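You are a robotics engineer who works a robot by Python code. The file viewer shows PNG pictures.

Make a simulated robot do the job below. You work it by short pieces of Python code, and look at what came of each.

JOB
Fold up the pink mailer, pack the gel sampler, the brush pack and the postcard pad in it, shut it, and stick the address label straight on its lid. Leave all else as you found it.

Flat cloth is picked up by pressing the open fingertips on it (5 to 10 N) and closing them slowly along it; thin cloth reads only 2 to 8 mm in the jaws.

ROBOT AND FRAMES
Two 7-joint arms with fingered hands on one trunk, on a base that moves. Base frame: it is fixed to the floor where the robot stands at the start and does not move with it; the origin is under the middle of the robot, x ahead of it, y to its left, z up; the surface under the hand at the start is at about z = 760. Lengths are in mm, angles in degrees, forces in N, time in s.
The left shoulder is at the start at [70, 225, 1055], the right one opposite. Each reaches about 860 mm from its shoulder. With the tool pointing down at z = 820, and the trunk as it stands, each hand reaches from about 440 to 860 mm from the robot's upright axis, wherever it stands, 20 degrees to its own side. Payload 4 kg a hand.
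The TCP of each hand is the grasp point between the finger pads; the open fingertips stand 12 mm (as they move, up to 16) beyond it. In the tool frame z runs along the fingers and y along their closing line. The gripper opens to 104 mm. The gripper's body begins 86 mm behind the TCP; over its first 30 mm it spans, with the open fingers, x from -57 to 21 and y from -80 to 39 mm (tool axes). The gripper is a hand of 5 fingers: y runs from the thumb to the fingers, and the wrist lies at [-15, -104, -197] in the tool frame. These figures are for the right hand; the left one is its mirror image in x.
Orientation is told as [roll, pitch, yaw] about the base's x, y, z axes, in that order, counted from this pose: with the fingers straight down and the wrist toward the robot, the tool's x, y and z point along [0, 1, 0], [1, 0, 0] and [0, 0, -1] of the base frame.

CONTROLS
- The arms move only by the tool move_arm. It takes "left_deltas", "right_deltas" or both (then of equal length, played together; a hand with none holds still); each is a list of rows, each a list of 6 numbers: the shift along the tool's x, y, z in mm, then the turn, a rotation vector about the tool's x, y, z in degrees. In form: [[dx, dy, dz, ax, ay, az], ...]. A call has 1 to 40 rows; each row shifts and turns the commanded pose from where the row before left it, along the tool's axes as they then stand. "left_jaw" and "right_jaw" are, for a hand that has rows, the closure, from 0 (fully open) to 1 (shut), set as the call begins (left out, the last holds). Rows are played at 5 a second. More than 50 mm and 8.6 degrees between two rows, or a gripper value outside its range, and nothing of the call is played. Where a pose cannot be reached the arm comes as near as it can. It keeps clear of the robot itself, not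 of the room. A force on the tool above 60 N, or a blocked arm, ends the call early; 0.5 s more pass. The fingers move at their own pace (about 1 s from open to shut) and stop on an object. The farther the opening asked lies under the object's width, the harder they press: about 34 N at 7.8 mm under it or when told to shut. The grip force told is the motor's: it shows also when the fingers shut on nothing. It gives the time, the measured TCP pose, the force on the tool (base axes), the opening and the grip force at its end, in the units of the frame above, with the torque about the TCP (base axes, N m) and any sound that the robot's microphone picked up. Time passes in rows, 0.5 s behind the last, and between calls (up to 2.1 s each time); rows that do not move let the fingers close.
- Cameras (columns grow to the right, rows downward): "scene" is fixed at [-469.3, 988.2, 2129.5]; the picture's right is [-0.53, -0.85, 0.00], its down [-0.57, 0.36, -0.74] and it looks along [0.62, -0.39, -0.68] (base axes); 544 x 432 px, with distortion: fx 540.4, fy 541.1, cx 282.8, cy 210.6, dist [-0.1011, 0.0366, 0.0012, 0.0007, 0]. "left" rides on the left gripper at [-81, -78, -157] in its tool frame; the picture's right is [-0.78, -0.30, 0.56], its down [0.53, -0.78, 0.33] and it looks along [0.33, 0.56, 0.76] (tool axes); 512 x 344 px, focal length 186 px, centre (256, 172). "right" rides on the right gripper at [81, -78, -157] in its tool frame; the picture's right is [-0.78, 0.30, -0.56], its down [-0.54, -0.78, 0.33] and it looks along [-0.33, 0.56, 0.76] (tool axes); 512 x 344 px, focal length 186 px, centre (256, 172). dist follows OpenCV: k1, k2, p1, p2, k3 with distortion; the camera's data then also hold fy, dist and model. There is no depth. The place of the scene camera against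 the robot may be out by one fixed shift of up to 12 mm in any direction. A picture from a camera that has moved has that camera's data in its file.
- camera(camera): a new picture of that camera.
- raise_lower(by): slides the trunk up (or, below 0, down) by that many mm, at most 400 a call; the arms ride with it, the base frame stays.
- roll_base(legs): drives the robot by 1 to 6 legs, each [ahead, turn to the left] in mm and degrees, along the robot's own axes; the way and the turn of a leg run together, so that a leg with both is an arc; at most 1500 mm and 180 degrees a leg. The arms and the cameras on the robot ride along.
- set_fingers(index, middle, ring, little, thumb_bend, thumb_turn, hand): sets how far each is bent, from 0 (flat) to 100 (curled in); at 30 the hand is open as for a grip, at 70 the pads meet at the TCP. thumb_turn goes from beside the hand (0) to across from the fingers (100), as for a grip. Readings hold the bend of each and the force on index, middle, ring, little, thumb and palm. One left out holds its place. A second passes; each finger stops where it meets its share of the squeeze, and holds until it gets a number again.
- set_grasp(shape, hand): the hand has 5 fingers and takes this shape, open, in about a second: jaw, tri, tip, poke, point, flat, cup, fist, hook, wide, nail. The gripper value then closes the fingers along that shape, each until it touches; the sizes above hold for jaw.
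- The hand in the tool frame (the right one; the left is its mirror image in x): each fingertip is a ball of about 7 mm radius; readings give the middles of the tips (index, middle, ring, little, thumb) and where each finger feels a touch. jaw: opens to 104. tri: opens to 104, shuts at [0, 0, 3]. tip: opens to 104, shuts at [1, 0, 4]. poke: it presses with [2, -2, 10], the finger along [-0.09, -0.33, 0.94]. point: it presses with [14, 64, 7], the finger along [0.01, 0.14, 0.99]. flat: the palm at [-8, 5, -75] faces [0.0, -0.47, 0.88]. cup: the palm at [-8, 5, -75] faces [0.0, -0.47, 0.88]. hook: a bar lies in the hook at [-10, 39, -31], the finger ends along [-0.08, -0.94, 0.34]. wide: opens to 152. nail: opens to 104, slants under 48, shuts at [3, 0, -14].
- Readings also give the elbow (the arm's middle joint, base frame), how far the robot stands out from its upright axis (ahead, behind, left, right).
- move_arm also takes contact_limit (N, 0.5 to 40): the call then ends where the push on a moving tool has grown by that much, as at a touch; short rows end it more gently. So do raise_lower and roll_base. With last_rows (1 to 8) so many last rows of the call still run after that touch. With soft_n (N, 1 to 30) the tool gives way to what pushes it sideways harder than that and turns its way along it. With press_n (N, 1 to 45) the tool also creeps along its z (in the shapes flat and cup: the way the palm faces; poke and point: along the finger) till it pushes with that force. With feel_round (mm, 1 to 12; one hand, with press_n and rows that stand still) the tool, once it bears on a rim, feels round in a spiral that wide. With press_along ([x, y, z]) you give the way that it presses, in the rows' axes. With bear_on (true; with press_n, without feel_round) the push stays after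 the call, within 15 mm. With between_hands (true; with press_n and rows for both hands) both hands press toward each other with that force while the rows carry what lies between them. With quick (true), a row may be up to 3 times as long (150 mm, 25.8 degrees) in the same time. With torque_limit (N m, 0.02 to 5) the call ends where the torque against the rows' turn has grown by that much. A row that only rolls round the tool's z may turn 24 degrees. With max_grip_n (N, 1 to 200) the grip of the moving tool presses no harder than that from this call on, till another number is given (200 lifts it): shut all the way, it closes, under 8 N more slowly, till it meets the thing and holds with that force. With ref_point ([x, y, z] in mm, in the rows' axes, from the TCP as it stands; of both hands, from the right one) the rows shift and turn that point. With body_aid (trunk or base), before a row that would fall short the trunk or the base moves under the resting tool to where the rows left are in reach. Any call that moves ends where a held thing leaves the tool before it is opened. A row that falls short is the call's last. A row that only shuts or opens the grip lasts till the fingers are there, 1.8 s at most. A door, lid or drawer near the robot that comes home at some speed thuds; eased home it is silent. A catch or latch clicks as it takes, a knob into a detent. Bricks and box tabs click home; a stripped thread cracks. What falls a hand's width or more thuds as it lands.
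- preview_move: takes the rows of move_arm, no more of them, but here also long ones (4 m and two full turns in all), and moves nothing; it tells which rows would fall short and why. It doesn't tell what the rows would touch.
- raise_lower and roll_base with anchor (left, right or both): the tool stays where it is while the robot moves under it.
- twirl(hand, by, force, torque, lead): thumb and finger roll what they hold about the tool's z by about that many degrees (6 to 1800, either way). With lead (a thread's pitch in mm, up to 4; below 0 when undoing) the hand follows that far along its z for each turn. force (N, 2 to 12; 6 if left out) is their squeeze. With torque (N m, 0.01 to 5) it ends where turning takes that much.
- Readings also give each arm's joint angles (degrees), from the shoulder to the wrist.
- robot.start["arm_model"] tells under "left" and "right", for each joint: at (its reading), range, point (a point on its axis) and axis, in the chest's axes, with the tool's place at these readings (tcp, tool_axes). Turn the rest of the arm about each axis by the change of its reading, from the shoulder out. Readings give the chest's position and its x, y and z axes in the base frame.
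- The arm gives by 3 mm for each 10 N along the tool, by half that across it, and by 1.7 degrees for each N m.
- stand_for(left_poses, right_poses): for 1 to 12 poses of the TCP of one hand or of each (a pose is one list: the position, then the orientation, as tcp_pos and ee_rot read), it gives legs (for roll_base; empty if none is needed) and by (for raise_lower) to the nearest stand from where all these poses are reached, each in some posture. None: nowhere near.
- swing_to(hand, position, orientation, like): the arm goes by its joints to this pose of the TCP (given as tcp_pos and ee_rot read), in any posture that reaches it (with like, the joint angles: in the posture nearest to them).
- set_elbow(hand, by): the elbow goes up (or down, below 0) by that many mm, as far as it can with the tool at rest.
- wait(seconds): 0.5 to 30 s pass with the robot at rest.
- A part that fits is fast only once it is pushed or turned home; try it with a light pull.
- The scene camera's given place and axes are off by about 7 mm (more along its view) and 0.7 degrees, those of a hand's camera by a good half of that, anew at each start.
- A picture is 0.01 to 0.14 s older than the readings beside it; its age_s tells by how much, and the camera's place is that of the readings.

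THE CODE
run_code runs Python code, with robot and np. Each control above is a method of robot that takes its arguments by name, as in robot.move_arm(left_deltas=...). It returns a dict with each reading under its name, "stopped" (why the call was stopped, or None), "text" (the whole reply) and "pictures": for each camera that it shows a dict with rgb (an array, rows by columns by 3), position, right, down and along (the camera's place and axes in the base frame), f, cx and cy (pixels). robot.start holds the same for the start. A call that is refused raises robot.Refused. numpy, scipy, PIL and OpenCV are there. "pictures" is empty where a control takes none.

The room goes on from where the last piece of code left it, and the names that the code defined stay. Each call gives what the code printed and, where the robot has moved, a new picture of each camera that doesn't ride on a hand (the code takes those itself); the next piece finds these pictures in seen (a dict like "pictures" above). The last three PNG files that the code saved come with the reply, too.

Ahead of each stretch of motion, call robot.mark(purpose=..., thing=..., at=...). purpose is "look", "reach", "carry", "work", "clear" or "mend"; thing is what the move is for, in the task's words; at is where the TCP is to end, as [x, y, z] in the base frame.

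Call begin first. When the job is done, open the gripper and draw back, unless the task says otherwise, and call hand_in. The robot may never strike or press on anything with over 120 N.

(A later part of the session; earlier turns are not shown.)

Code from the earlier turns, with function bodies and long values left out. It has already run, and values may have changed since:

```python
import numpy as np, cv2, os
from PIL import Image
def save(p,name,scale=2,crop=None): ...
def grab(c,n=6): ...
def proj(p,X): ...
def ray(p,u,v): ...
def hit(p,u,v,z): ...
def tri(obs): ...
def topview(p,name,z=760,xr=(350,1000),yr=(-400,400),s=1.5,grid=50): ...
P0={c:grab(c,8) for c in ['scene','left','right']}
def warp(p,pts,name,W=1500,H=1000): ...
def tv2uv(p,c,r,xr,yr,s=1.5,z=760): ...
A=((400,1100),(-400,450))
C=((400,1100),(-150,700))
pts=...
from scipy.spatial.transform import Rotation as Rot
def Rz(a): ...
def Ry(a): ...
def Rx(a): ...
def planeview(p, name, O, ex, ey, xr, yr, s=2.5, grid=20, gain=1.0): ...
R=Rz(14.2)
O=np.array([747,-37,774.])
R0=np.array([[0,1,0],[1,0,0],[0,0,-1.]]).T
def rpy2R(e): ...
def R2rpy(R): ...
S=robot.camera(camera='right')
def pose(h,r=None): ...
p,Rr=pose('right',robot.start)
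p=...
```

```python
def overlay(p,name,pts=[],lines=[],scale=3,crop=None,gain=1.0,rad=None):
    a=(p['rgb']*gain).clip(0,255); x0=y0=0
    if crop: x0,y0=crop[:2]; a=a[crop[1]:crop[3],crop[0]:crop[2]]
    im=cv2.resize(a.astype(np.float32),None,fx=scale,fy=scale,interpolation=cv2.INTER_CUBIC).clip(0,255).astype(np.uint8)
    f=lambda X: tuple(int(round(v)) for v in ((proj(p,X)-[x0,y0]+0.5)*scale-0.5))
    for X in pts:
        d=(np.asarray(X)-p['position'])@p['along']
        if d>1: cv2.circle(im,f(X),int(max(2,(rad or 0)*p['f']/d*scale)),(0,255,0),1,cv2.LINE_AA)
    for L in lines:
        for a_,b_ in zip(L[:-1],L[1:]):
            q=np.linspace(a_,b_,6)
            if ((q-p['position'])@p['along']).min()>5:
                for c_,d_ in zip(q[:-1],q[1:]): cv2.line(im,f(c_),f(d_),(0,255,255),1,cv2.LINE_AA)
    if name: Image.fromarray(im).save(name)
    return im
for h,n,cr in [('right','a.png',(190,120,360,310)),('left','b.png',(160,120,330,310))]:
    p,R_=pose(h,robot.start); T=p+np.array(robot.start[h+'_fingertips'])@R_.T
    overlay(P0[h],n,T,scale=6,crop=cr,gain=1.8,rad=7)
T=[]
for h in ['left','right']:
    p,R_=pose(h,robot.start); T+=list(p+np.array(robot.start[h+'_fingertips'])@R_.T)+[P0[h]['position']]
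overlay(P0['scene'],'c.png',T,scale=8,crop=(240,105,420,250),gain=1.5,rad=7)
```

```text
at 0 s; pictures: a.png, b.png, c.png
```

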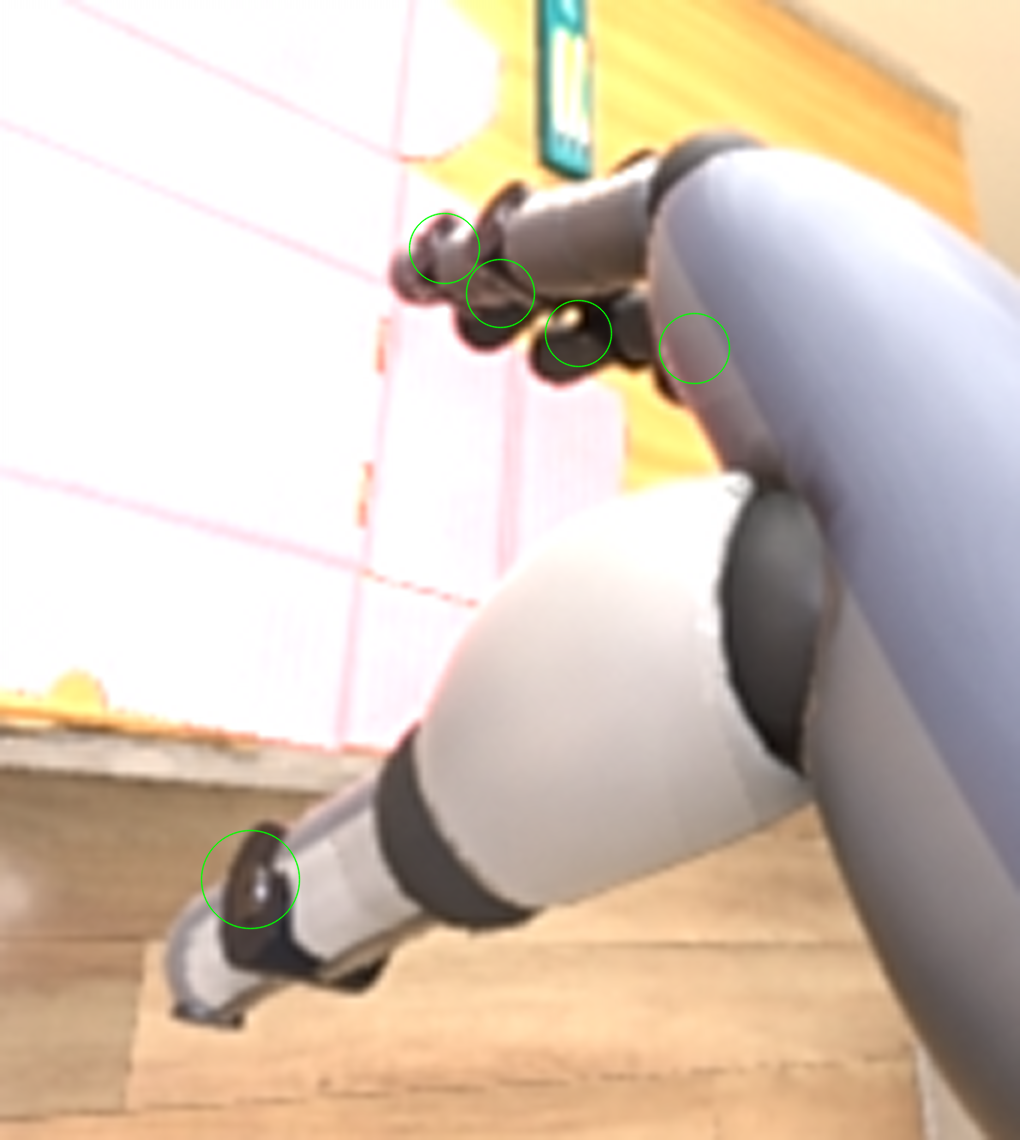

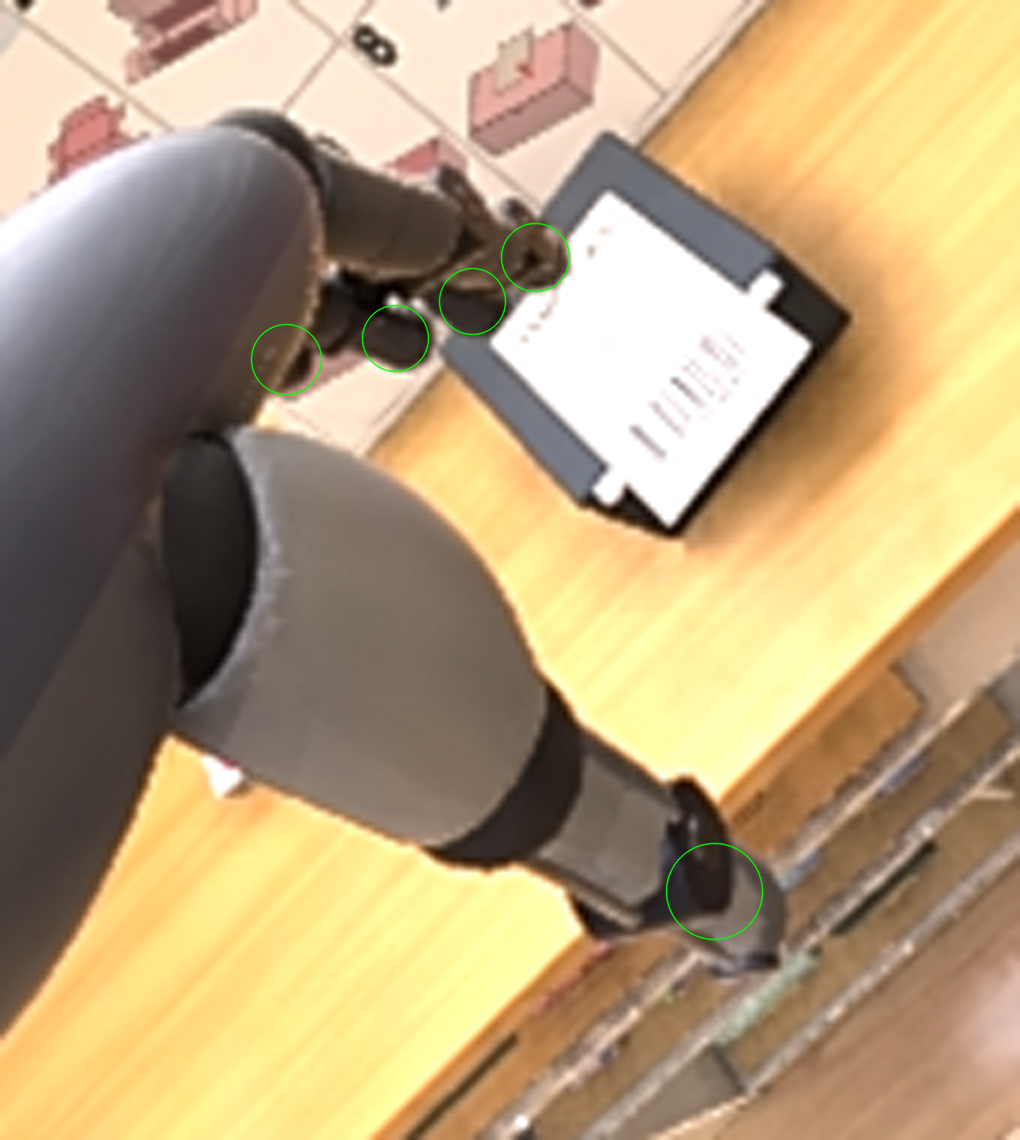

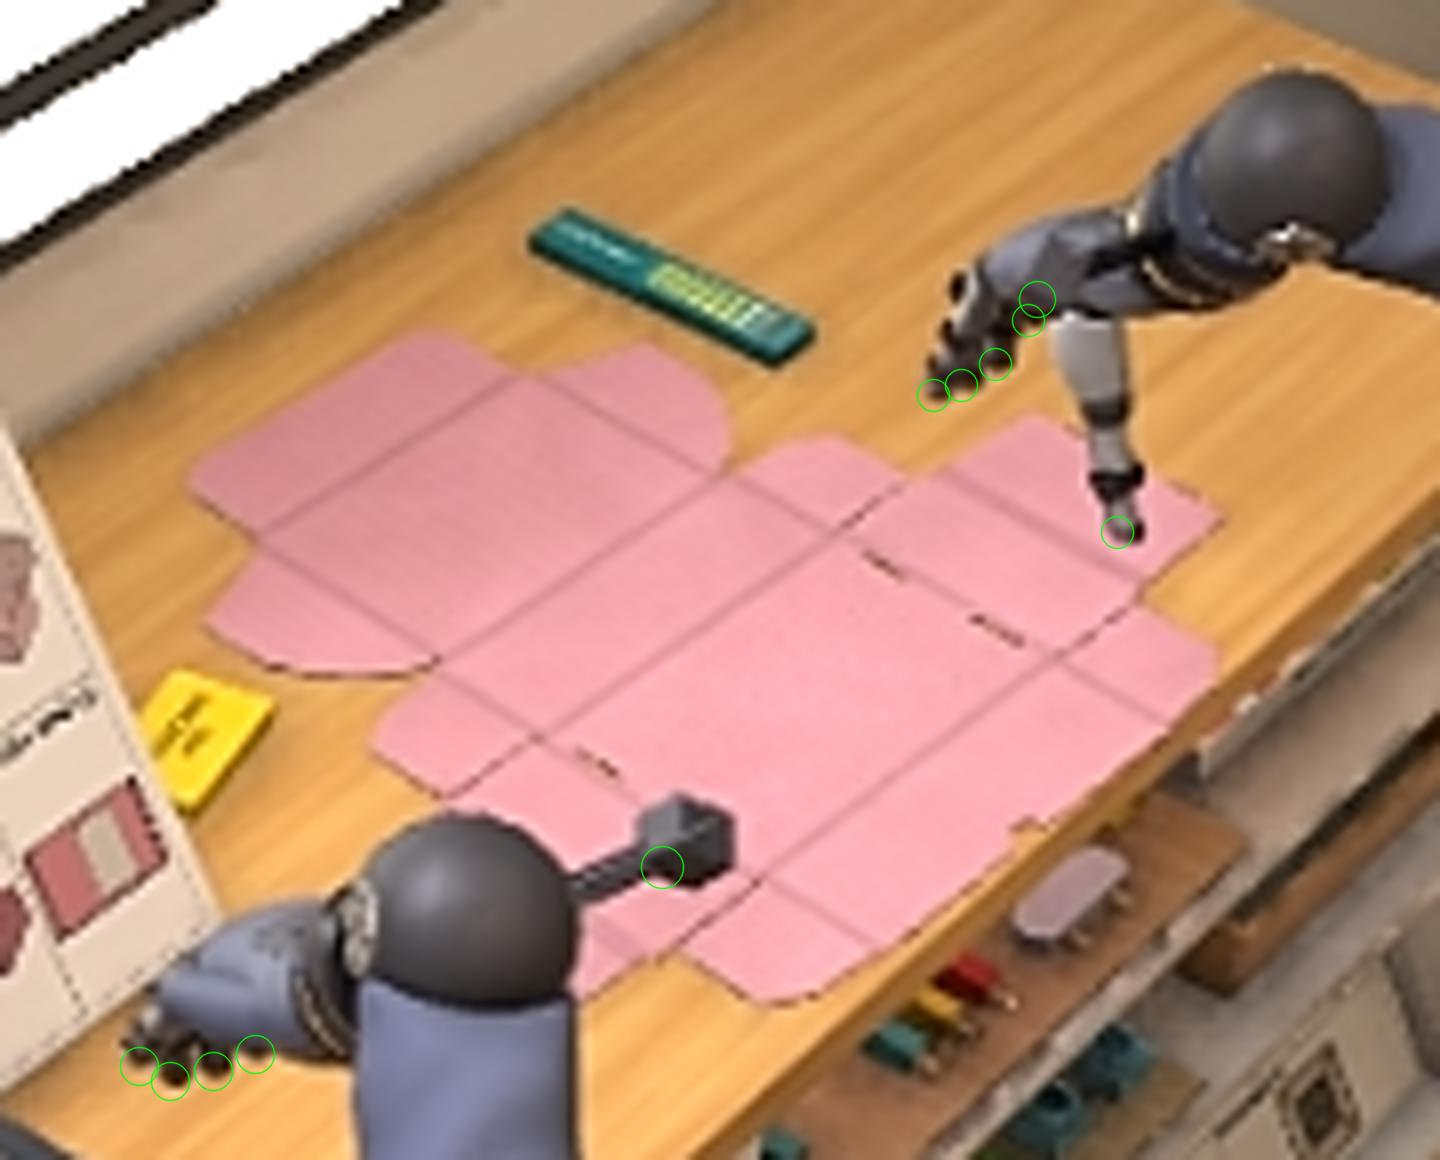

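```python
from scipy.optimize import least_squares
from scipy.spatial.transform import Slerp
AM=robot.start['arm_model']
def rotm(ax,a):
    x,y,z=ax;c=np.cos(a);s=np.sin(a);C=1-c
    return np.array([[c+x*x*C,x*y*C-z*s,x*z*C+y*s],[y*x*C+z*s,c+y*y*C,y*z*C-x*s],[z*x*C-y*s,z*y*C+x*s,c+z*z*C]])
_M={h:dict(at=np.array(m['at']),pt=np.array(m['point']),ax=np.array(m['axis'])/np.linalg.norm(m['axis'],axis=1)[:,None],tcp=np.array(m['tcp']),T=np.array(m['tool_axes']).T,rg=np.array(m['range'])) for h,m in AM.items()}
def fk(h,q,full=False):
    m=_M[h];R=np.eye(3);t=np.zeros(3);P=[];A=[]
    for i in range(7):
        P.append(R@m['pt'][i]+t);A.append(R@m['ax'][i])
        Ri=rotm(m['ax'][i],np.radians(q[i]-m['at'][i])); t=t+R@(m['pt'][i]-Ri@m['pt'][i]); R=R@Ri
    p=R@m['tcp']+t; RR=R@m['T']
    return (p,RR,np.array(P),np.array(A)) if full else (p,RR)
def ik(h,p,R,q0,it=80):
    q=np.array(q0,float);rg=_M[h]['rg'];mid=rg.mean(1);half=(rg[:,1]-rg[:,0])/2
    for k in range(it):
        pp,RR,P,A=fk(h,q,True)
        e=np.r_[p-pp,200*Rot.from_matrix(R@RR.T).as_rotvec()]
        J=np.vstack([np.cross(A,pp-P).T,200*A.T])
        Ji=J.T@np.linalg.inv(J@J.T+100*np.eye(6))
        g=-((q-mid)/half)**5*0.15*(k<it-10)
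        dq=np.degrees(Ji@e+(np.eye(7)-Ji@J)@g); dq*=min(1,15/max(1e-9,abs(dq).max()))
        q=np.clip(q+dq,rg[:,0]+1,rg[:,1]-1)
    pp,RR,P,A=fk(h,q,True)
    return q,np.linalg.norm(p-pp),np.degrees(Rot.from_matrix(R@RR.T).magnitude()),P[3]
def ori(yaw=0,pitch=0,roll=0): return Rz(yaw)@Ry(pitch)@Rx(roll)@R0
TH={'right':np.array([0,-60,2.]),'left':np.array([0,-60,2.])}
tests=[('hold','left',(0,50,11),ori(-45),(0,0,0)),
('front0','right',(-125,-50,-9),ori(35,-60),TH['right']),
('front1','right',(-45,-50,55),ori(35,-45),TH['right']),
('ear','right',(-40,-145,40),ori(40,-35),TH['right']),
('wing45','right',(168,-147,7),ori(45,-50),TH['right']),
('wing80','right',(215,-165,7),ori(80,-50),TH['right']),
('tuck','right',(334,-30,7),ori(15,0),(0,0,0)),
('side0','right',(0,-265,7),ori(80,-50),TH['right']),
('side0f','right',(-55,-165,-9),ori(25,-60),TH['right']),
('side1','right',(0,-120,50),ori(90,-45),TH['right']),
('side2','right',(0,-106,25),ori(90,0),(0,0,0)),
('lidtop','right',(60,-30,270),ori(20,0),(0,0,0)),
('behind','right',(78,-95,55),ori(70,-20),(6,59,3)),]
qr=[40,50,-20,90,-80,40,-30]
for d,zc in [(480,1100),(540,1100),(540,1200),(480,1200)]:
    print('d',d,'chest z',zc)
    for n,h,X,R_,ref in tests:
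        p=np.array(X,float)-R_@np.array(ref)+[d,0,772-zc]
        best=None
        for q0 in ([40,50,-20,90,-80,40,-30],[60,30,-60,90,-100,80,-100],[30,30,0,90,0,0,0]):
            q0=np.array(q0)*([1,1,-1,1,-1,-1,-1] if h=='left' else 1)
            r=ik(h,p,R_,q0); rg=_M[h]['rg']; mar=np.minimum(r[0]-rg[:,0],rg[:,1]-r[0]).min()
            sc_=r[1]+r[2]*3-mar*0.05
            if best is None or sc_<best[0]: best=(sc_,r,mar)
        r=best[1];print('  ',n,np.round(r[0]),'err',round(r[1],1),round(r[2],1),'margin',round(best[2]),'elbow',np.round(r[3]+[0,0,zc]))
```

```text
d 480 chest z 1100
   hold [ 34.  28. -44. 115.  40. -79.  11.] err 0.0 0.0 margin 29 elbow [248. 365. 859.]
   front0 [-27.  24. -26. 129.   5.   2.   2.] err 0.0 0.0 margin 15 elbow [ -52. -350.  819.]
   front1 [  3.  25. -30. 133.  10. -39.  15.] err 0.0 0.0 margin 11 elbow [ 102. -353.  797.]
   ear [  9.  50. -28. 130.  35. -33.  15.] err 0.0 0.0 margin 14 elbow [ 122. -471.  885.]
   wing45 [ 55.  44. -76.  80.  28.  16.  38.] err 0.0 0.0 margin 64 elbow [ 277. -442.  962.]
   wing80 [ 69.  12. -80.   3.  -9.  87.  70.] err 14.7 1.3 margin 1 elbow [ 376. -276.  987.]
   tuck [ 76. -12. -36.   6.  30. -41.   1.] err 26.2 3.3 margin 4 elbow [ 384. -146. 1036.]
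   side0 [ 39.  64. -60.  83. -13.  64.  70.] err 0.0 0.0 margin 51 elbow [ 179. -513.  980.]
   side0f [-24.  29. -11. 124.  12.   4.   9.] err 0.0 0.0 margin 20 elbow [ -31. -382.  827.]
   side1 [ 40.  47. -49.  95. -43.  56.  99.] err 0.0 0.0 margin 49 elbow [ 231. -456.  927.]
   side2 [ 61.  45. -69. 101.  94. -64. -43.] err 0.0 0.0 margin 43 elbow [ 290. -443.  984.]
   lidtop [ 112.   30.  -92.  104. -100.   73. -122.] err 0.0 0.0 margin 40 elbow [ 345. -372. 1209.]
   behind [ 49.  52. -57.  95. 107. -47. -51.] err 0.0 0.0 margin 49 elbow [ 238. -476.  966.]
d 540 chest z 1100
   hold [ 48.  31. -57. 102.  49. -68.  12.] err 0.0 0.0 margin 42 elbow [296. 379. 914.]
   front0 [-15.  24. -27. 123.   7.  -1.   6.] err 0.0 0.0 margin 21 elbow [   8. -348.  800.]
   front1 [ 13.  24. -31. 123.  15. -37.  14.] err 0.0 0.0 margin 21 elbow [ 155. -352.  807.]
   ear [ 22.  48. -36. 119.  42. -31.  12.] err 0.0 0.0 margin 25 elbow [ 171. -462.  894.]
   wing45 [ 62.  35. -81.  61.  20.  23.  50.] err 0.0 0.0 margin 58 elbow [ 319. -400.  972.]
   wing80 [ 71.  11. -89.   3.  -0.  83.  71.] err 55.3 5.2 margin 1 elbow [ 380. -269.  995.]
   tuck [ 70.  -8. -37.  18.  23. -44.   7.] err 82.1 6.2 margin 15 elbow [ 381. -165. 1006.]
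   side0 [ 50.  55. -67.  68. -13.  69.  72.] err 0.0 0.0 margin 46 elbow [ 232. -484.  975.]
   side0f [-12.  29. -15. 117.  13.   2.  11.] err 0.0 0.0 margin 27 elbow [  29. -383.  812.]
   side1 [ 65.  45. -81.  79. -17.  55.  81.] err 0.0 0.0 margin 60 elbow [ 294. -447. 1001.]
   side2 [ 65.  38. -70.  86.  98. -67. -51.] err 0.0 0.0 margin 48 elbow [ 319. -412.  989.]
   lidtop [ 110.   26.  -93.   90.  -99.   70. -132.] err 0.0 0.0 margin 40 elbow [ 358. -350. 1202.]
   behind [ 47.  39. -44.  79. -80.  59. 124.] err 0.0 0.0 margin 48 elbow [ 273. -423.  930.]
d 540 chest z 1200
   hold [ 35.  26. -52.  93.  41. -60.   3.] err 0.0 0.0 margin 49 elbow [257. 353. 959.]
   front0 [-14.  22. -31. 104.   8.  17.   3.] err 0.0 0.0 margin 40 elbow [  12. -340.  896.]
   front1 [  5.  23. -33. 110.  13. -19.  10.] err 0.0 0.0 margin 34 elbow [ 116. -346.  896.]
   ear [ 18.  46. -44. 108.  36. -16.   9.] err 0.0 0.0 margin 36 elbow [ 157. -452.  976.]
   wing45 [ 52.  23. -73.  38.  11.  37.  49.] err 0.0 0.0 margin 36 elbow [ 320. -339. 1016.]
   wing80 [ 63.  18. -85.  18.  -3.  71.  63.] err 84.4 8.0 margin 16 elbow [ 356. -306. 1057.]
   tuck [  71.   -5. -110.   15.  -96.   19. -156.] err 88.0 12.8 margin 13 elbow [ 377. -177. 1088.]
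   side0 [ 45.  43. -68.  48. -14.  78.  61.] err 0.0 0.0 margin 37 elbow [ 253. -439. 1027.]
   side0f [-11.  27. -20.  98.  12.  19.   9.] err 0.0 0.0 margin 46 elbow [  34. -367.  904.]
   side1 [ 55.  38. -78.  66. -19.  60.  71.] err 0.0 0.0 margin 55 elbow [ 294. -414. 1047.]
   side2 [ 57.  34. -73.  77.  96. -60. -61.] err 0.0 0.0 margin 55 elbow [ 311. -394. 1049.]
   lidtop [ 101.   27.  -98.   95. -110.   63. -125.] err 0.0 0.0 margin 47 elbow [ 368. -357. 1254.]
   behind [ 40.  33. -42.  68. -80.  57. 110.] err 0.0 0.0 margin 56 elbow [ 264. -393.  991.]
d 480 chest z 1200
   hold [ 16.  17. -33. 105.  29. -72.  -7.] err 0.0 0.0 margin 39 elbow [175. 312. 899.]
   front0 [-29.  12. -19. 109. -34.  23.  34.] err 0.0 0.0 margin 35 elbow [ -73. -286.  908.]
   front1 [ -6.  23. -31. 119.   8. -20.   9.] err 0.0 0.0 margin 25 elbow [  57. -347.  893.]
   ear [  3.  47. -35. 118.  29. -18.  11.] err 0.0 0.0 margin 26 elbow [ 100. -457.  966.]
   wing45 [ 44.  35. -69.  62.  16.  27.  40.] err 0.0 0.0 margin 58 elbow [ 272. -398. 1004.]
   wing80 [ 60.  20. -81.  21.  -7.  71.  62.] err 34.7 7.8 margin 19 elbow [ 346. -319. 1045.]
   tuck [ 62.  -8. -39.  18.  23. -38.   9.] err 56.9 4.0 margin 15 elbow [ 364. -165. 1061.]
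   side0 [ 35.  53. -62.  66. -14.  70.  60.] err 0.0 0.0 margin 45 elbow [ 198. -479. 1031.]
   side0f [-24.  18.  -9. 105. -21.  22.  33.] err 0.0 0.0 margin 39 elbow [ -39. -324.  904.]
   side1 [ 49.  47. -77.  83. -20.  52.  71.] err 0.0 0.0 margin 61 elbow [ 255. -452. 1046.]
   side2 [ 53.  42. -75.  92.  91. -55. -52.] err 0.0 0.0 margin 52 elbow [ 282. -430. 1050.]
   lidtop [ 101.   31.  -96.  109. -114.   68. -115.] err 0.0 0.0 margin 35 elbow [ 358. -377. 1254.]
   behind [ 30.  39. -38.  84. -84.  53. 117.] err 0.0 0.0 margin 55 elbow [ 213. -424.  979.]
at 0 s; pictures: none, as the robot has not moved
```

```python
S=dict(robot.start); LOG=[]; VIEWS=[]
def upd(r):
    global S
    S=r; LOG.append({k:v for k,v in r.items() if k!='pictures'}); return r
def views(tag,n=4,cams=('scene','left','right')):
    V={c:grab(c,n) for c in cams}
    for c in cams:
        V[c]['cam']=c; V[c]['tag']=tag
        if c!='scene': V[c]['tips']=np.array(S[c+'_fingertips']); V[c]['tcp']=pose(c,S)
    V['S']={k:v for k,v in S.items() if k!='pictures'}; V['tag']=tag; VIEWS.append(V); return V
for c in P0:
    P0[c]['cam']=c;P0[c]['tag']='start'
    if c!='scene': P0[c]['tips']=np.array(S[c+'_fingertips']); P0[c]['tcp']=pose(c,S)
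P0['S']={k:v for k,v in S.items() if k!='pictures'};P0['tag']='start';VIEWS.append(P0)
robot.mark(purpose='reach',thing='pink mailer',at=[770,-68,1015])
r=upd(robot.roll_base(legs=[[0,-50.5],[275,0],[0,67.5]]))
print(r['text'])
V1=views('stand',8)
save(V1['left'],'a.png',2.5);save(V1['right'],'b.png',2.5)
```

```text
time: 7.3
left_tcp_pos: [456.4, 330.0, 1010.3]
left_ee_rot: [-0.1, 0.0, 17.7]
left_contact_force: [-0.4, -0.8, 0.4]
left_wrist_torque: [0.01, -0.04, -0.01]
left_width: 103.6
left_grasp_force: 0.1
left_shape: jaw
left_bend: [30.0, 30.0, 30.0, 30.0, 30.0, 97.0]
left_finger forces: [0.0, 0.1, 0.1, 0.0, 0.1, 0.0]
left_fingertips: [[-6.4, 58.1, 3.2], [10.9, 59.0, 3.7], [28.8, 59.6, -0.3], [42.8, 56.3, -18.6], [0.9, -58.9, 1.9]]
left_joint angles: [18.8, 82.0, 17.4, 116.6, 82.8, -92.6, 24.0]
left_elbow: [103.3, 346.1, 1021.6]
right_tcp_pos: [771.9, -59.0, 1015.2]
right_ee_rot: [0.0, 0.0, 17.7]
right_contact_force: [0.9, 0.2, -1.0]
right_wrist_torque: [0.01, 0.0, -0.02]
right_width: 103.5
right_grasp_force: 0.0
right_shape: jaw
right_bend: [30.0, 30.0, 30.0, 30.0, 30.0, 97.0]
right_finger forces: [0.1, 0.0, 0.0, 0.0, 0.0, 0.0]
right_fingertips: [[5.7, 58.4, 2.6], [-10.6, 59.0, 4.5], [-28.1, 58.3, -0.5], [-42.9, 56.9, -19.2], [0.3, -58.6, 2.0]]
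right_joint angles: [96.5, 18.9, -71.0, 85.6, -119.4, 95.1, -119.5]
right_elbow: [640.2, -390.9, 1094.7]
trunk travel left (down, up): [-550.0, 390.0]
robot x, y, heading: [178.8, -207.7, 17.7]
stands out: [689.0, 270.0, 622.0, 388.0]
chest position: [176.2, -210.7, 1054.7]
chest axes: [[0.9526, 0.3042, -0.0002], [-0.3042, 0.9526, 0.0], [0.0002, 0.0001, 1.0]]
at 7 s; pictures: scene, a.png, b.png
```

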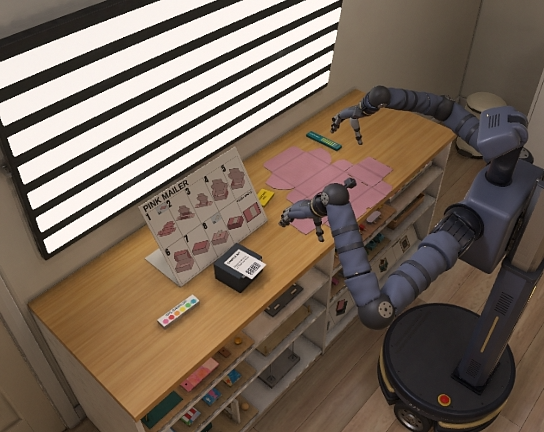

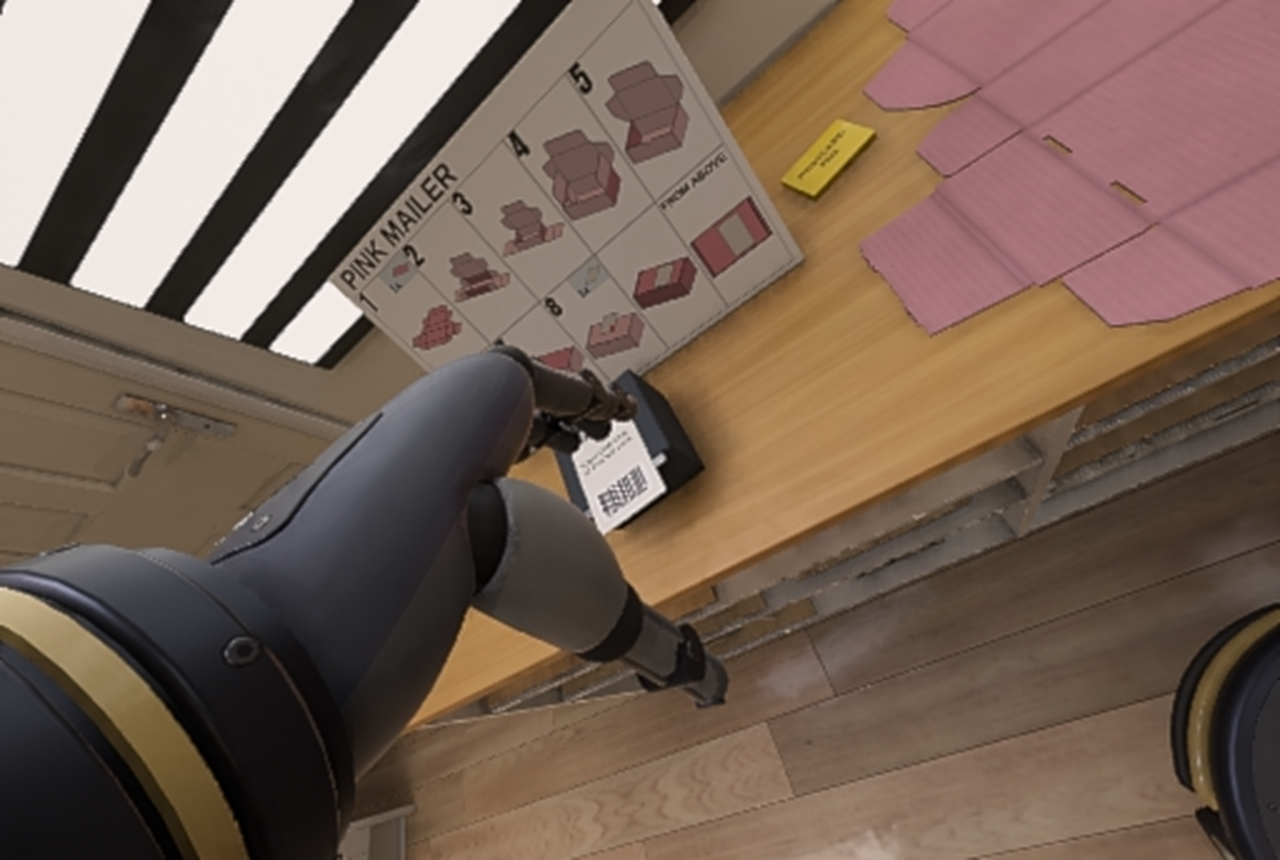

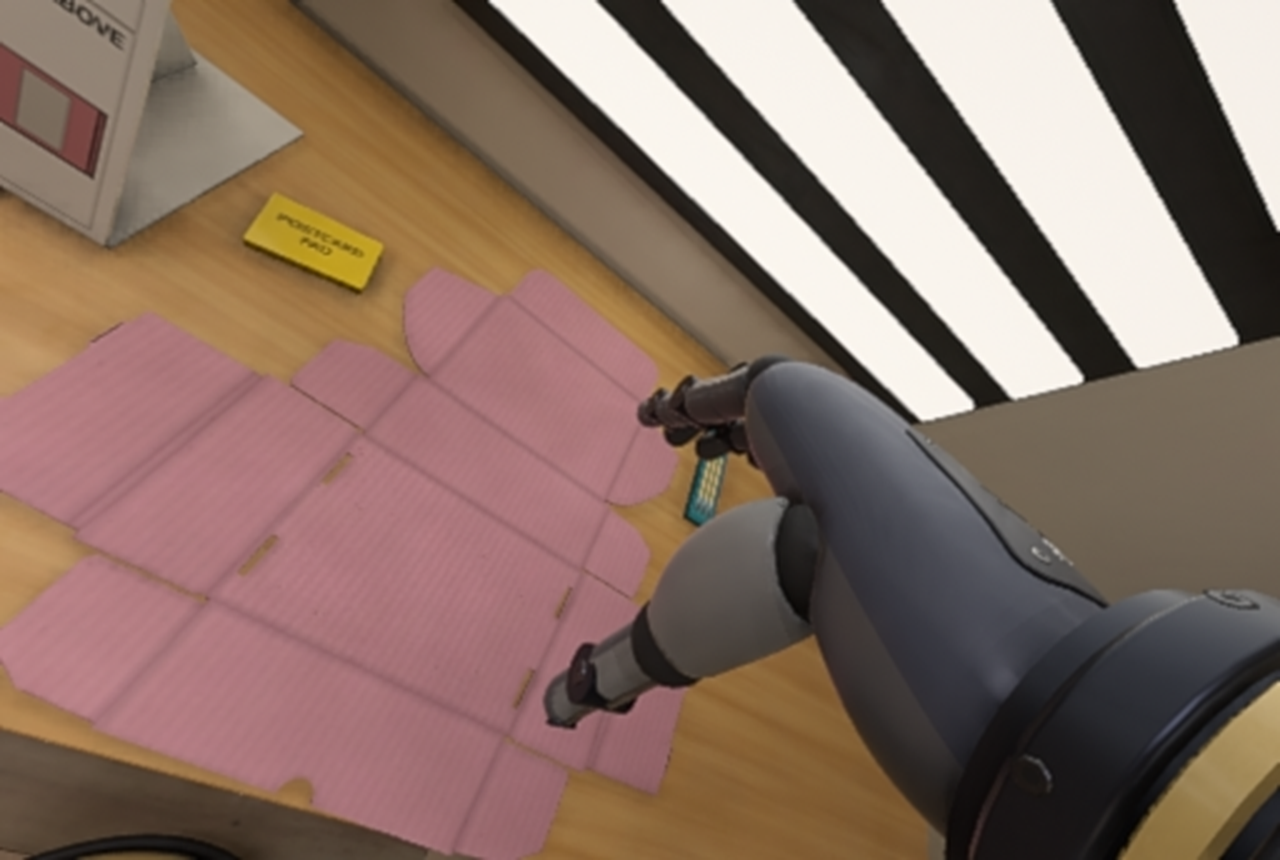

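```python
# ---------- motion helpers
CMD={h:pose(h) for h in ['left','right']}
def sync(h): CMD[h]=pose(h)
def rows_from(start,poses):
    p,R=start;out=[]
    for q,Q in poses:
        d=R.T@(q-p);a=Rot.from_matrix(R.T@Q).as_rotvec(degrees=True)
        out.append([float(x) for x in np.r_[d,a]]);p,R=q,Q
    return out
from scipy.interpolate import PchipInterpolator
def path(start,wps,step=35,astep=7,n=None,ease=True,ref=(0,0,0)):
    # smooth path through waypoints; ref = tool point that is interpolated
    ref=np.array(ref,float);W=[start]+list(wps)
    Pp=np.array([p+R@ref for p,R in W]);Rs=Rot.from_matrix([R for p,R in W])
    seg=[max(np.linalg.norm(Pp[i+1]-Pp[i])/step,np.linalg.norm(W[i+1][0]-W[i][0])/step,np.degrees((Rs[i].inv()*Rs[i+1]).magnitude())/astep,1e-3) for i in range(len(W)-1)]
    t=np.r_[0,np.cumsum(seg)];T=t[-1]
    f=PchipInterpolator(t,Pp) if len(W)>2 else (lambda s:Pp[0]+(Pp[1]-Pp[0])*s/T);sl=Slerp(t,Rs)
    n=n or int(np.ceil(T*1.05))+(2 if ease and T>2 else 0)
    w=np.ones(n)
    if ease and n>=5: w[0]=w[-1]=0.4;w[1]=w[-2]=0.8
    s=np.minimum(np.cumsum(w)/w.sum()*T,T)
    return [(f(x)-sl(x).as_matrix()@ref,sl(x).as_matrix()) for x in s]
def brief(r,hs=('left','right')):
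    print('t',r['time'],'stopped',r['stopped'])
    for h in hs:
        p,R=pose(h,r)
        print(' ',h,'tcp',np.round(p,1),'T',np.round(w2t(p),1),'err',np.round(RT.T@(p-CMD[h][0]),1),round(np.degrees(Rot.from_matrix(R@CMD[h][1].T).magnitude()),1),'F',np.round(RT.T@np.array(r[h+'_contact_force']),1),'w',r[h+'_width'],'ff',r[h+'_finger forces'],'q',np.round(r[h+'_joint angles']).astype(int).tolist())
    for k in r:
        if k not in robot.start and k!='pictures': print('  ',k,r[k])
def play(left=None,right=None,quiet=False,**kw):
    n=max(len(left or []),len(right or []));PP={}
    for h,L in (('left',left),('right',right)):
        if L: L=list(L)+[L[-1]]*(n-len(L));kw[h+'_deltas']=rows_from(CMD[h],L);PP[h]=L[-1]
    r=upd(robot.move_arm(**kw))
    for h in PP: CMD[h]=PP[h]
    if not quiet: brief(r)
    if r['stopped']:
        for h in PP: sync(h)
    return r
def prev(left=None,right=None):
    n=max(len(left or []),len(right or []));kw={}
    for h,L in (('left',left),('right',right)):
        if L: L=list(L)+[L[-1]]*(n-len(L));kw[h+'_deltas']=rows_from(CMD[h],L)
    r=robot.preview_move(**kw);print('preview',n,'rows:',r['text']);return r
# table frame: origin = planned middle of the box, x ahead, y left, z above the table
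YT=17.2;RT=Rz(YT);OT=np.array([653,-66,772.])
def t2w(X): return OT+np.asarray(X,float)@RT.T
def w2t(X): return (np.asarray(X,float)-OT)@RT
def tp(X,yaw=0,pitch=0,roll=0,ref=(0,0,0)):
    R=RT@ori(yaw,pitch,roll);return t2w(X)-R@np.array(ref,float),R
def mark(purpose,thing,P): robot.mark(purpose=purpose,thing=thing,at=[float(round(x,1)) for x in P[0]])
def qnear(h,P,q0=None):
    C=np.array(S['chest axes']).T;c=np.array(S['chest position'])
    return ik(h,C.T@(P[0]-c),C.T@P[1],q0 if q0 is not None else S[h+'_joint angles'])
# ---------- box model (inner face), flat coordinates u,v
def mirror(P): return [(u,-v) for u,v in P]
earF=[(-71,106.5),(-72,170),(-121,170),(-134,147),(-137,106.5)];earB=[(-u,v) for u,v in earF]
wing=[(141,99),(143,111),(150,125),(162,139),(178,152),(197,161),(242,161),(263,99)]
PAN={'base':(None,None,[(-67.5,-109),(-67.5,109),(67.5,109),(67.5,-109)]),
'front':('base',((-67.5,0),(0,1)),[(-67.5,-106.5),(-139,-106.5),(-139,106.5),(-67.5,106.5)]),
'back':('base',((67.5,0),(0,-1)),[(67.5,-106.5),(138.5,-106.5),(138.5,106.5),(67.5,106.5)]),
'lid':('back',((138.5,0),(0,-1)),[(138.5,-99),(270,-99),(270,99),(138.5,99)]),
'tuck':('lid',((270,0),(0,-1)),[(270,-95),(318,-94),(329,-88),(335,-77),(335,77),(329,88),(318,94),(270,95)])}
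for sd,sg in (('L',1),('R',-1)):
    m=(lambda P:P) if sg>0 else mirror
    PAN['earF'+sd]=('front',((0,106.5*sg),(sg,0)),m(earF));PAN['earB'+sd]=('back',((0,106.5*sg),(sg,0)),m(earB))
    PAN['wing'+sd]=('lid',((0,99*sg),(sg,0)),m(wing))
    PAN['side'+sd]=('base',((0,109*sg),(sg,0)),m([(-68.5,109),(-68.5,181.5),(68.5,181.5),(68.5,109)]))
    PAN['spine'+sd]=('side'+sd,((0,181.5*sg),(sg,0)),m([(-65.5,181.5),(-65.5,188),(65.5,188),(65.5,181.5)]))
    PAN['inner'+sd]=('spine'+sd,((0,188*sg),(sg,0)),m([(-65.5,188),(-62,258),(62,258),(65.5,188)]))
def boxT(B):
    # B: dict with x,y,z,yaw (table frame) and fold angles
    T={'base':(RT@Rz(B['yaw'])@Ry(B.get('pitch',0))@Rx(B.get('roll',0)),t2w([B['x'],B['y'],B.get('z',2)]))}
    for k,(par,hg,poly) in PAN.items():
        if par is None: continue
        a=B.get(k,0)
        if k[:5] in('spine','inner'): a=B.get('roll'+k[-1],0)/2
        R,t=T[par];o=np.r_[hg[0],0.];Ri=rotm(np.r_[hg[1],0.],np.radians(a))
        T[k]=(R@Ri,t+R@(o-Ri@o))
    return T
def bpt(B,k,u,v,w=0):
    R,t=boxT(B)[k];return t+R@np.array([u,v,w],float)
def boxlines(B,keys=None):
    T=boxT(B);return [np.array([T[k][1]+T[k][0]@np.r_[q,0] for q in PAN[k][2]+PAN[k][2][:1]]) for k in (keys or PAN)]
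c=w2t([747,-37,774]);B=dict(x=c[0],y=c[1],z=2,yaw=14.5-YT);print(B)
overlay(V1['right'],'a.png',lines=boxlines(B),crop=(0,80,320,344),scale=4)
overlay(V1['left'],'b.png',lines=boxlines(B),crop=(300,0,512,160),scale=6)
Rpre=tp((-175,-75,5),35,-60,ref=(0,-38,2));print(np.round(Rpre[0]),R2rpy(Rpre[1]),qnear('right',Rpre,[-20,25,-25,125,5,0,0]))
Lh=tp((B['x']+15,45,50),-45-2.7);prev(left=path(CMD['left'],[Lh]))
```

```text
{'x': np.float64(98.37169949077766), 'y': np.float64(-0.09348420259242063), 'z': 2, 'yaw': -2.6999999999999993}
[ 519. -176.  811.] [-3.18055468e-15 -6.00000000e+01  5.22000000e+01] (array([-38.6175147 ,  29.65248473, -19.26157636, 140.73267242,
         8.58454674,   2.86336416,   0.57654914]), np.float64(2.4158453015843406e-13), np.float64(2.084469306689073e-14), array([ -96.45045862, -382.63688341, -238.3523793 ]))
preview 17 rows: every row is in reach
left fingertips at the last pose, as now bent (base frame): [[795.0, -24.0, 819.0], [804.0, -10.0, 818.0], [814.0, 5.0, 822.0], [819.0, 19.0, 841.0], [697.0, 41.0, 820.0]]
at 7 s; pictures: scene, a.png, b.png
```

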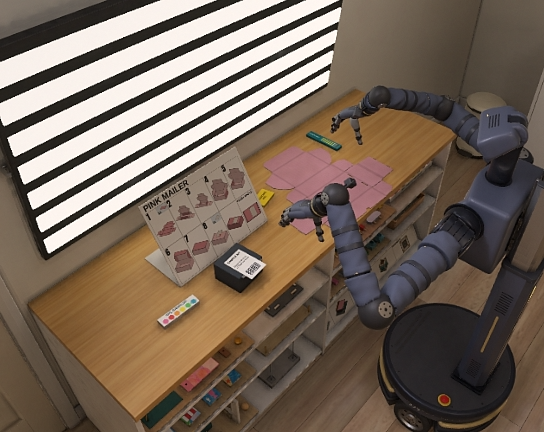

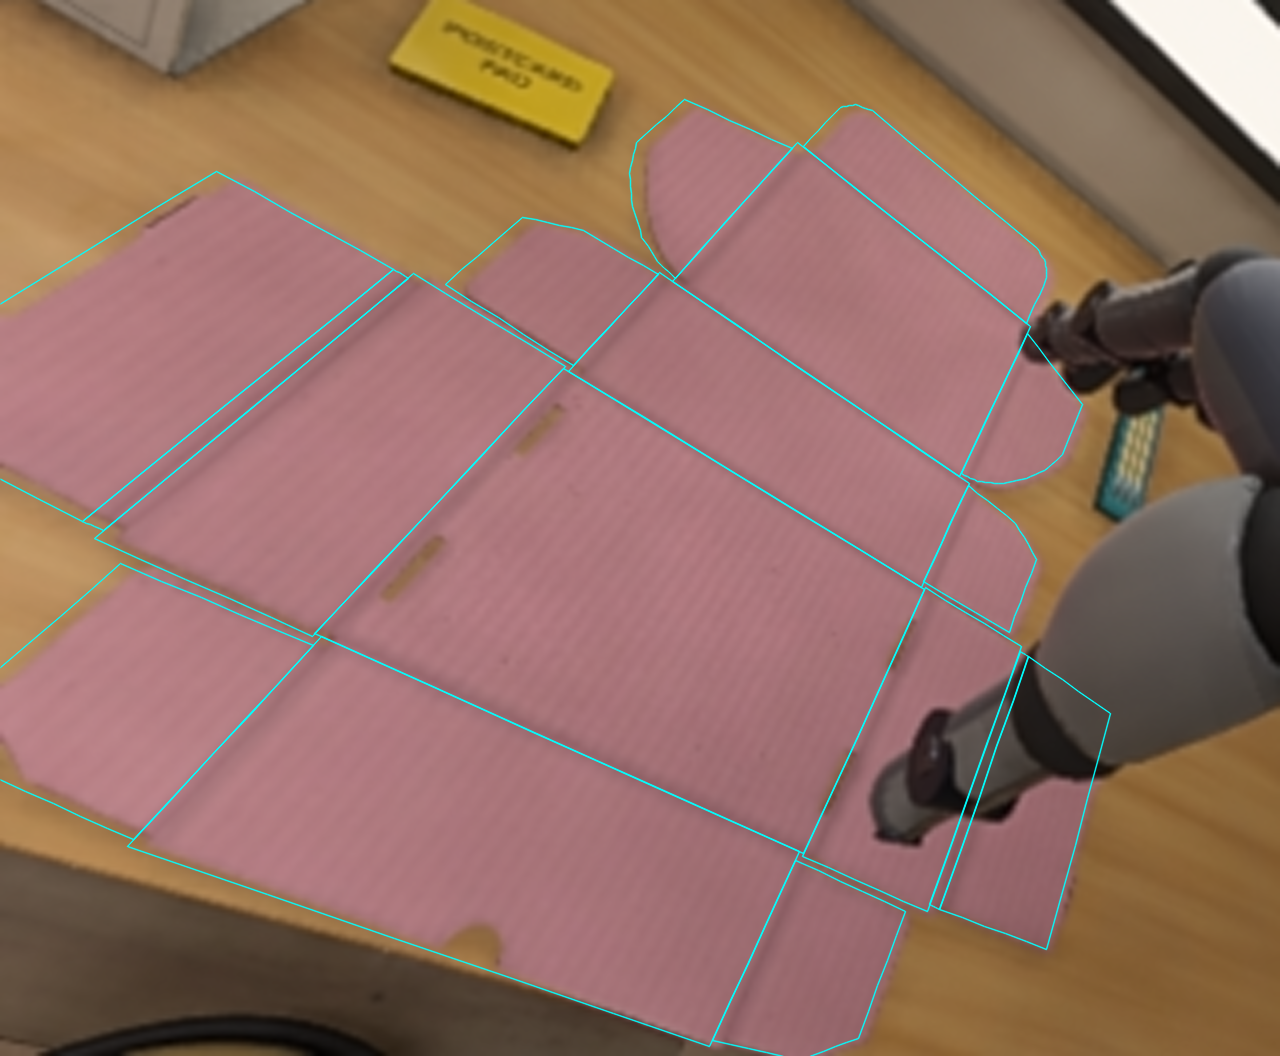

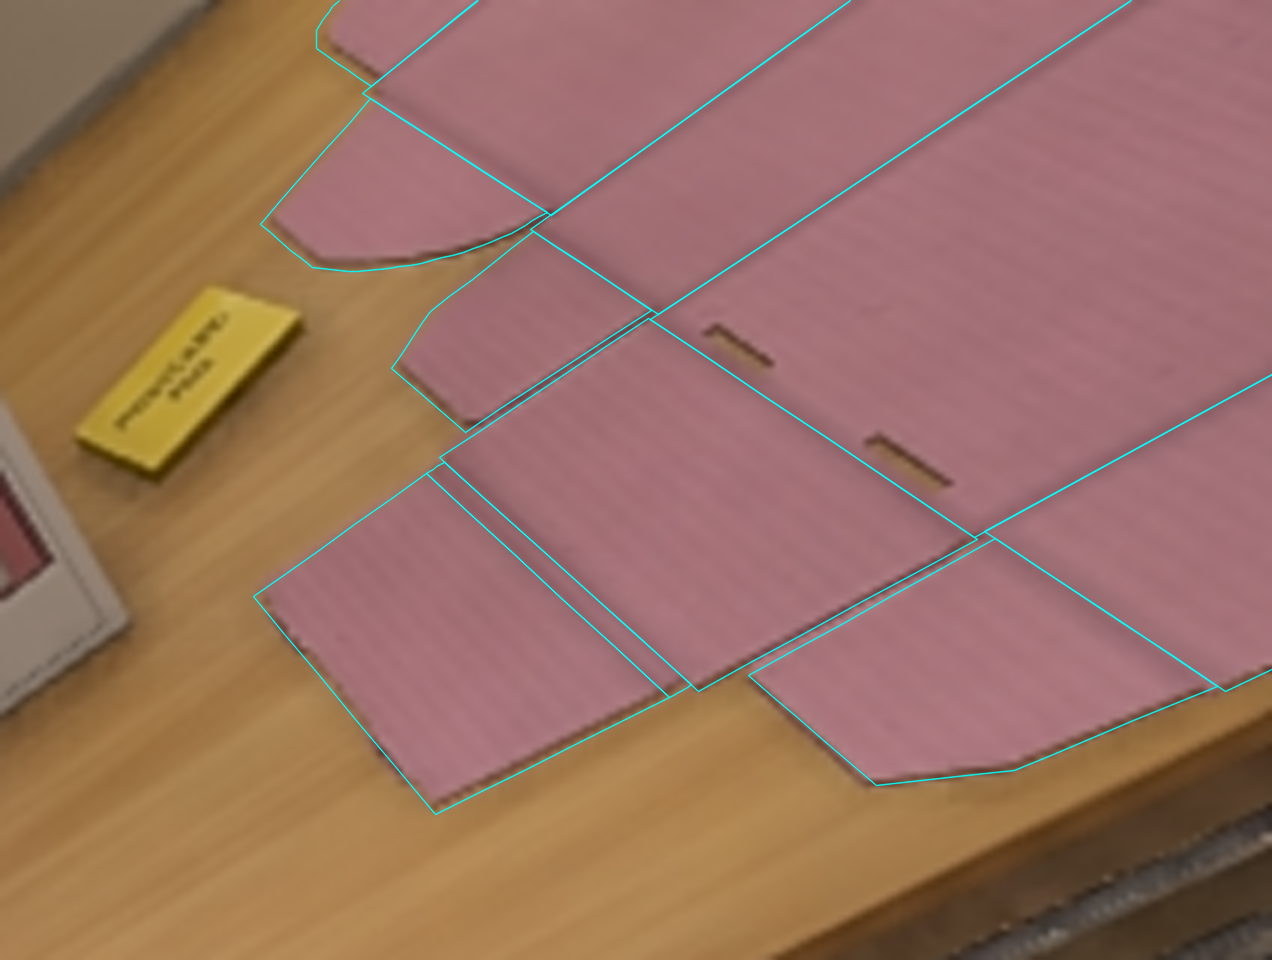

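```python
def caps(h,P,tips=None,elbow=None):
    m=np.array([1 if h=='right' else -1,1,1.]);tips=np.array(S[h+'_fingertips'] if tips is None else tips,float)*m
    C=[];M=np.array([[8,22,-72],[-10,24,-72],[-27,22,-73],[-42,17,-80.]])
    for i in range(4):
        d=tips[i]-M[i];L=np.linalg.norm(d);Lf=[85,87,84,75][i];b=np.sqrt(max(0,(Lf/2)**2-(L/2)**2))*0.8
        n=np.array([0,d[2],-d[1]])/max(1e-6,np.hypot(d[1],d[2]));pip=M[i]+d/2+n*b
        C+=[('f%dp'%i,M[i],pip,9.5),('f%d'%i,pip,tips[i],7.2)]
    tb=np.array([4,-28,-88.]);tm=tb+(tips[4]-tb)*0.45+[0,-4,0]
    C+=[('thenar',tb+(tm-tb)*0.3,tb+(tm-tb)*0.65,19),('thumb',tm,tips[4],7.2)]
    for x in (8,-17,-42): C.append(('palm',np.array([x*.6-5,-45,-118.]),np.array([x,20,-75.]),15))
    C+=[('flange',np.array([-15,-70,-152.]),np.array([-15,-104,-197.]),44),('cam',np.array([85,-84,-166.]),np.array([85,-84,-166.]),24),('stalk',np.array([0,-80,-165.]),np.array([81,-80,-160.]),8)]
    p,R=P;C=[(n,p+R@(a*m),p+R@(b*m),r) for n,a,b,r in C]
    if elbow is not None: C.append(('forearm',p+R@(np.array([-15,-104,-197.])*m),np.array(elbow),48))
    return C
def spheres(C,ds=5):
    X=[];r=[];nm=[]
    for n,a,b,rr in C:
        k=int(np.linalg.norm(b-a)/max(ds,rr*0.6))+2;X+=list(np.linspace(a,b,k));r+=[rr]*k;nm+=[n]*k
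    return np.array(X),np.array(r),nm
def handgap(C1,C2):
    X,r,n=spheres(C1);Y,s,m=spheres(C2);D=np.linalg.norm(X[:,None]-Y[None],axis=2)-r[:,None]-s[None];i,j=np.unravel_index(D.argmin(),D.shape);return round(D[i,j],1),n[i],m[j]
EDGE=-45
def tablegap(C):
    X,r,n=spheres(C);Y=w2t(X);d=np.hypot(np.maximum(0,EDGE-Y[:,0]),np.maximum(0,Y[:,2]))-r;i=d.argmin();return round(d[i],1),n[i]
def polyd(Q,poly):
    P=np.array(poly,float);A=P;Bb=np.roll(P,-1,0);d=Bb-A
    t=np.clip(((Q[:,None]-A[None])*d[None]).sum(2)/(d*d).sum(1)[None],0,1);D=np.linalg.norm(Q[:,None]-A[None]-t[...,None]*d[None],axis=2).min(1)
    cr=d[None,:,0]*(Q[:,None,1]-A[None,:,1])-d[None,:,1]*(Q[:,None,0]-A[None,:,0]);ins=(cr>=-1e-6).all(1)|(cr<=1e-6).all(1)
    return np.where(ins,0,D)
def boxgap(C,B,lim=10,skip=()):
    X,r,n=spheres(C);T=boxT(B);out={}
    for k in PAN:
        if k in skip: continue
        R,t=T[k];Y=(X-t)@R;d=np.hypot(polyd(Y[:,:2],PAN[k][2]),Y[:,2]+1)-r-1
        for i in np.argsort(d)[:200]:
            if d[i]<lim and (k,n[i]) not in out: out[(k,n[i])]=round(d[i],1)
    return ' '.join('%s/%s:%g'%(a,b,v) for (a,b),v in out.items())
def fkw(h,q,dz=0):
    C=np.array(S['chest axes']).T;c=np.array(S['chest position'])+[0,0,dz];p,R,Pp,A=fk(h,q,True);return (c+C@p,C@R),c+C@Pp[3]
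Rpre=tp((-162,-75,-5),35,-60,ref=(0,-38,2))
q1=qnear('right',(Rpre[0]-[0,0,80],Rpre[1]),[-20,25,-25,125,5,0,0]);print(q1)
q0=np.array(S['right_joint angles'])
for s in np.linspace(0,1,11):
    P,e=fkw('right',q0+(q1[0]-q0)*s,80);print(np.round(w2t(P[0])),tablegap(caps('right',P,elbow=e)))
```

```text
(array([-32.83044996,  30.34371702, -24.93924152, 122.6817354 ,
        14.25973401,  17.01622907,  -5.10520646]), np.float64(2.639549112047733e-13), np.float64(1.1698385028790621e-14), array([ -71.65268874, -384.53624613, -252.66229589]))
[115. -30. 323.] (np.float64(311.2), 'f1')
[ 54.  32. 242.] (np.float64(206.5), 'f2')
[-16.  79. 206.] (np.float64(146.4), 'f2')
[-73. 107. 206.] (np.float64(130.7), 'f3')
[-103.  113.  223.] (np.float64(156.2), 'forearm')
[-107.   99.  235.] (np.float64(126.3), 'forearm')
[-94.  70. 229.] (np.float64(61.1), 'cam')
[-81.  34. 198.] (np.float64(49.5), 'cam')
[-81.  -4. 147.] (np.float64(105.4), 'thumb')
[-103.  -38.   86.] (np.float64(56.8), 'thumb')
[-148.  -65.   29.] (np.float64(94.5), 'f2')
at 7 s; pictures: none, as the robot has not moved
```

```python
mark('reach','pink mailer',Rpre)
r=upd(robot.raise_lower(by=80))
r=upd(robot.swing_to(hand='right',position=Rpre[0].tolist(),orientation=R2rpy(Rpre[1]).tolist(),like=q1[0].tolist()))
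sync('left');CMD['right']=Rpre;brief(r)
V2=views('rpre',6)
mark('reach','pink mailer',Lh)
mid=tp((B['x']-20,140,140),-35)
r=play(left=path(CMD['left'],[mid,Lh],step=42),right=[CMD['right']],left_jaw=0.55,right_jaw=0.4)
V3=views('lhover',6)
overlay(V3['left'],'a.png',lines=boxlines(B),scale=2.7);overlay(V3['right'],'b.png',lines=boxlines(B),scale=2.7)
print(r['left_fingertips'],r['right_fingertips'],r['chest position'])
```

```text
t 13.7 stopped None
  left tcp [ 456.   330.6 1089.7] T [-70.9 437.1 317.7] err [0. 0. 0.] 0.0 F [-0.5 -0.6 -0.2] w 103.6 ff [0.0, 0.0, 0.0, 0.1, 0.0, 0.0] q [19, 82, 17, 117, 83, -92, 24]
  right tcp [ 530.8 -172.8  801.2] T [-148.3  -65.9   29.2] err [-0.5 -0.8  0.3] 0.2 F [ 0.  -0.3 -0.1] w 103.3 ff [0.0, 0.1, 0.1, 0.0, 0.1, 0.0] q [-33, 31, -25, 123, 16, 17, -6]
t 17.7 stopped None
  left tcp [748.1   9.5 822.1] T [113.2  44.   50.1] err [-0.2 -1.   0.1] 0.1 F [ 0.6  0.5 -0.4] w 46.7 ff [0.0, 0.0, 0.0, 0.0, 0.1, 0.1] q [51, 19, -49, 83, 52, -70, -4]
  right tcp [ 531.3 -172.5  801.3] T [-147.8  -65.7   29.3] err [ 0.1 -0.7  0.4] 0.2 F [-0.4  0.7  0.8] w 64.4 ff [0.0, 0.0, 0.1, 0.0, 0.0, 0.0] q [-33, 31, -25, 123, 16, 17, -6]
   left joints allow a turn about the tool's z of [80.0, -110.0]
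   right joints allow a turn about the tool's z of [50.0, -80.0]
[[-6.4, 30.5, 4.5], [11.3, 29.9, 3.4], [26.6, 31.1, -0.3], [42.2, 32.6, -11.5], [0.1, -31.6, 2.8]] [[5.9, 38.5, 4.3], [-10.8, 38.6, 4.5], [-27.1, 39.0, 0.0], [-41.0, 39.8, -12.2], [0.1, -39.9, 2.9]] [177.2, -209.4, 1132.8]
at 18 s; pictures: scene, a.png, b.png
```

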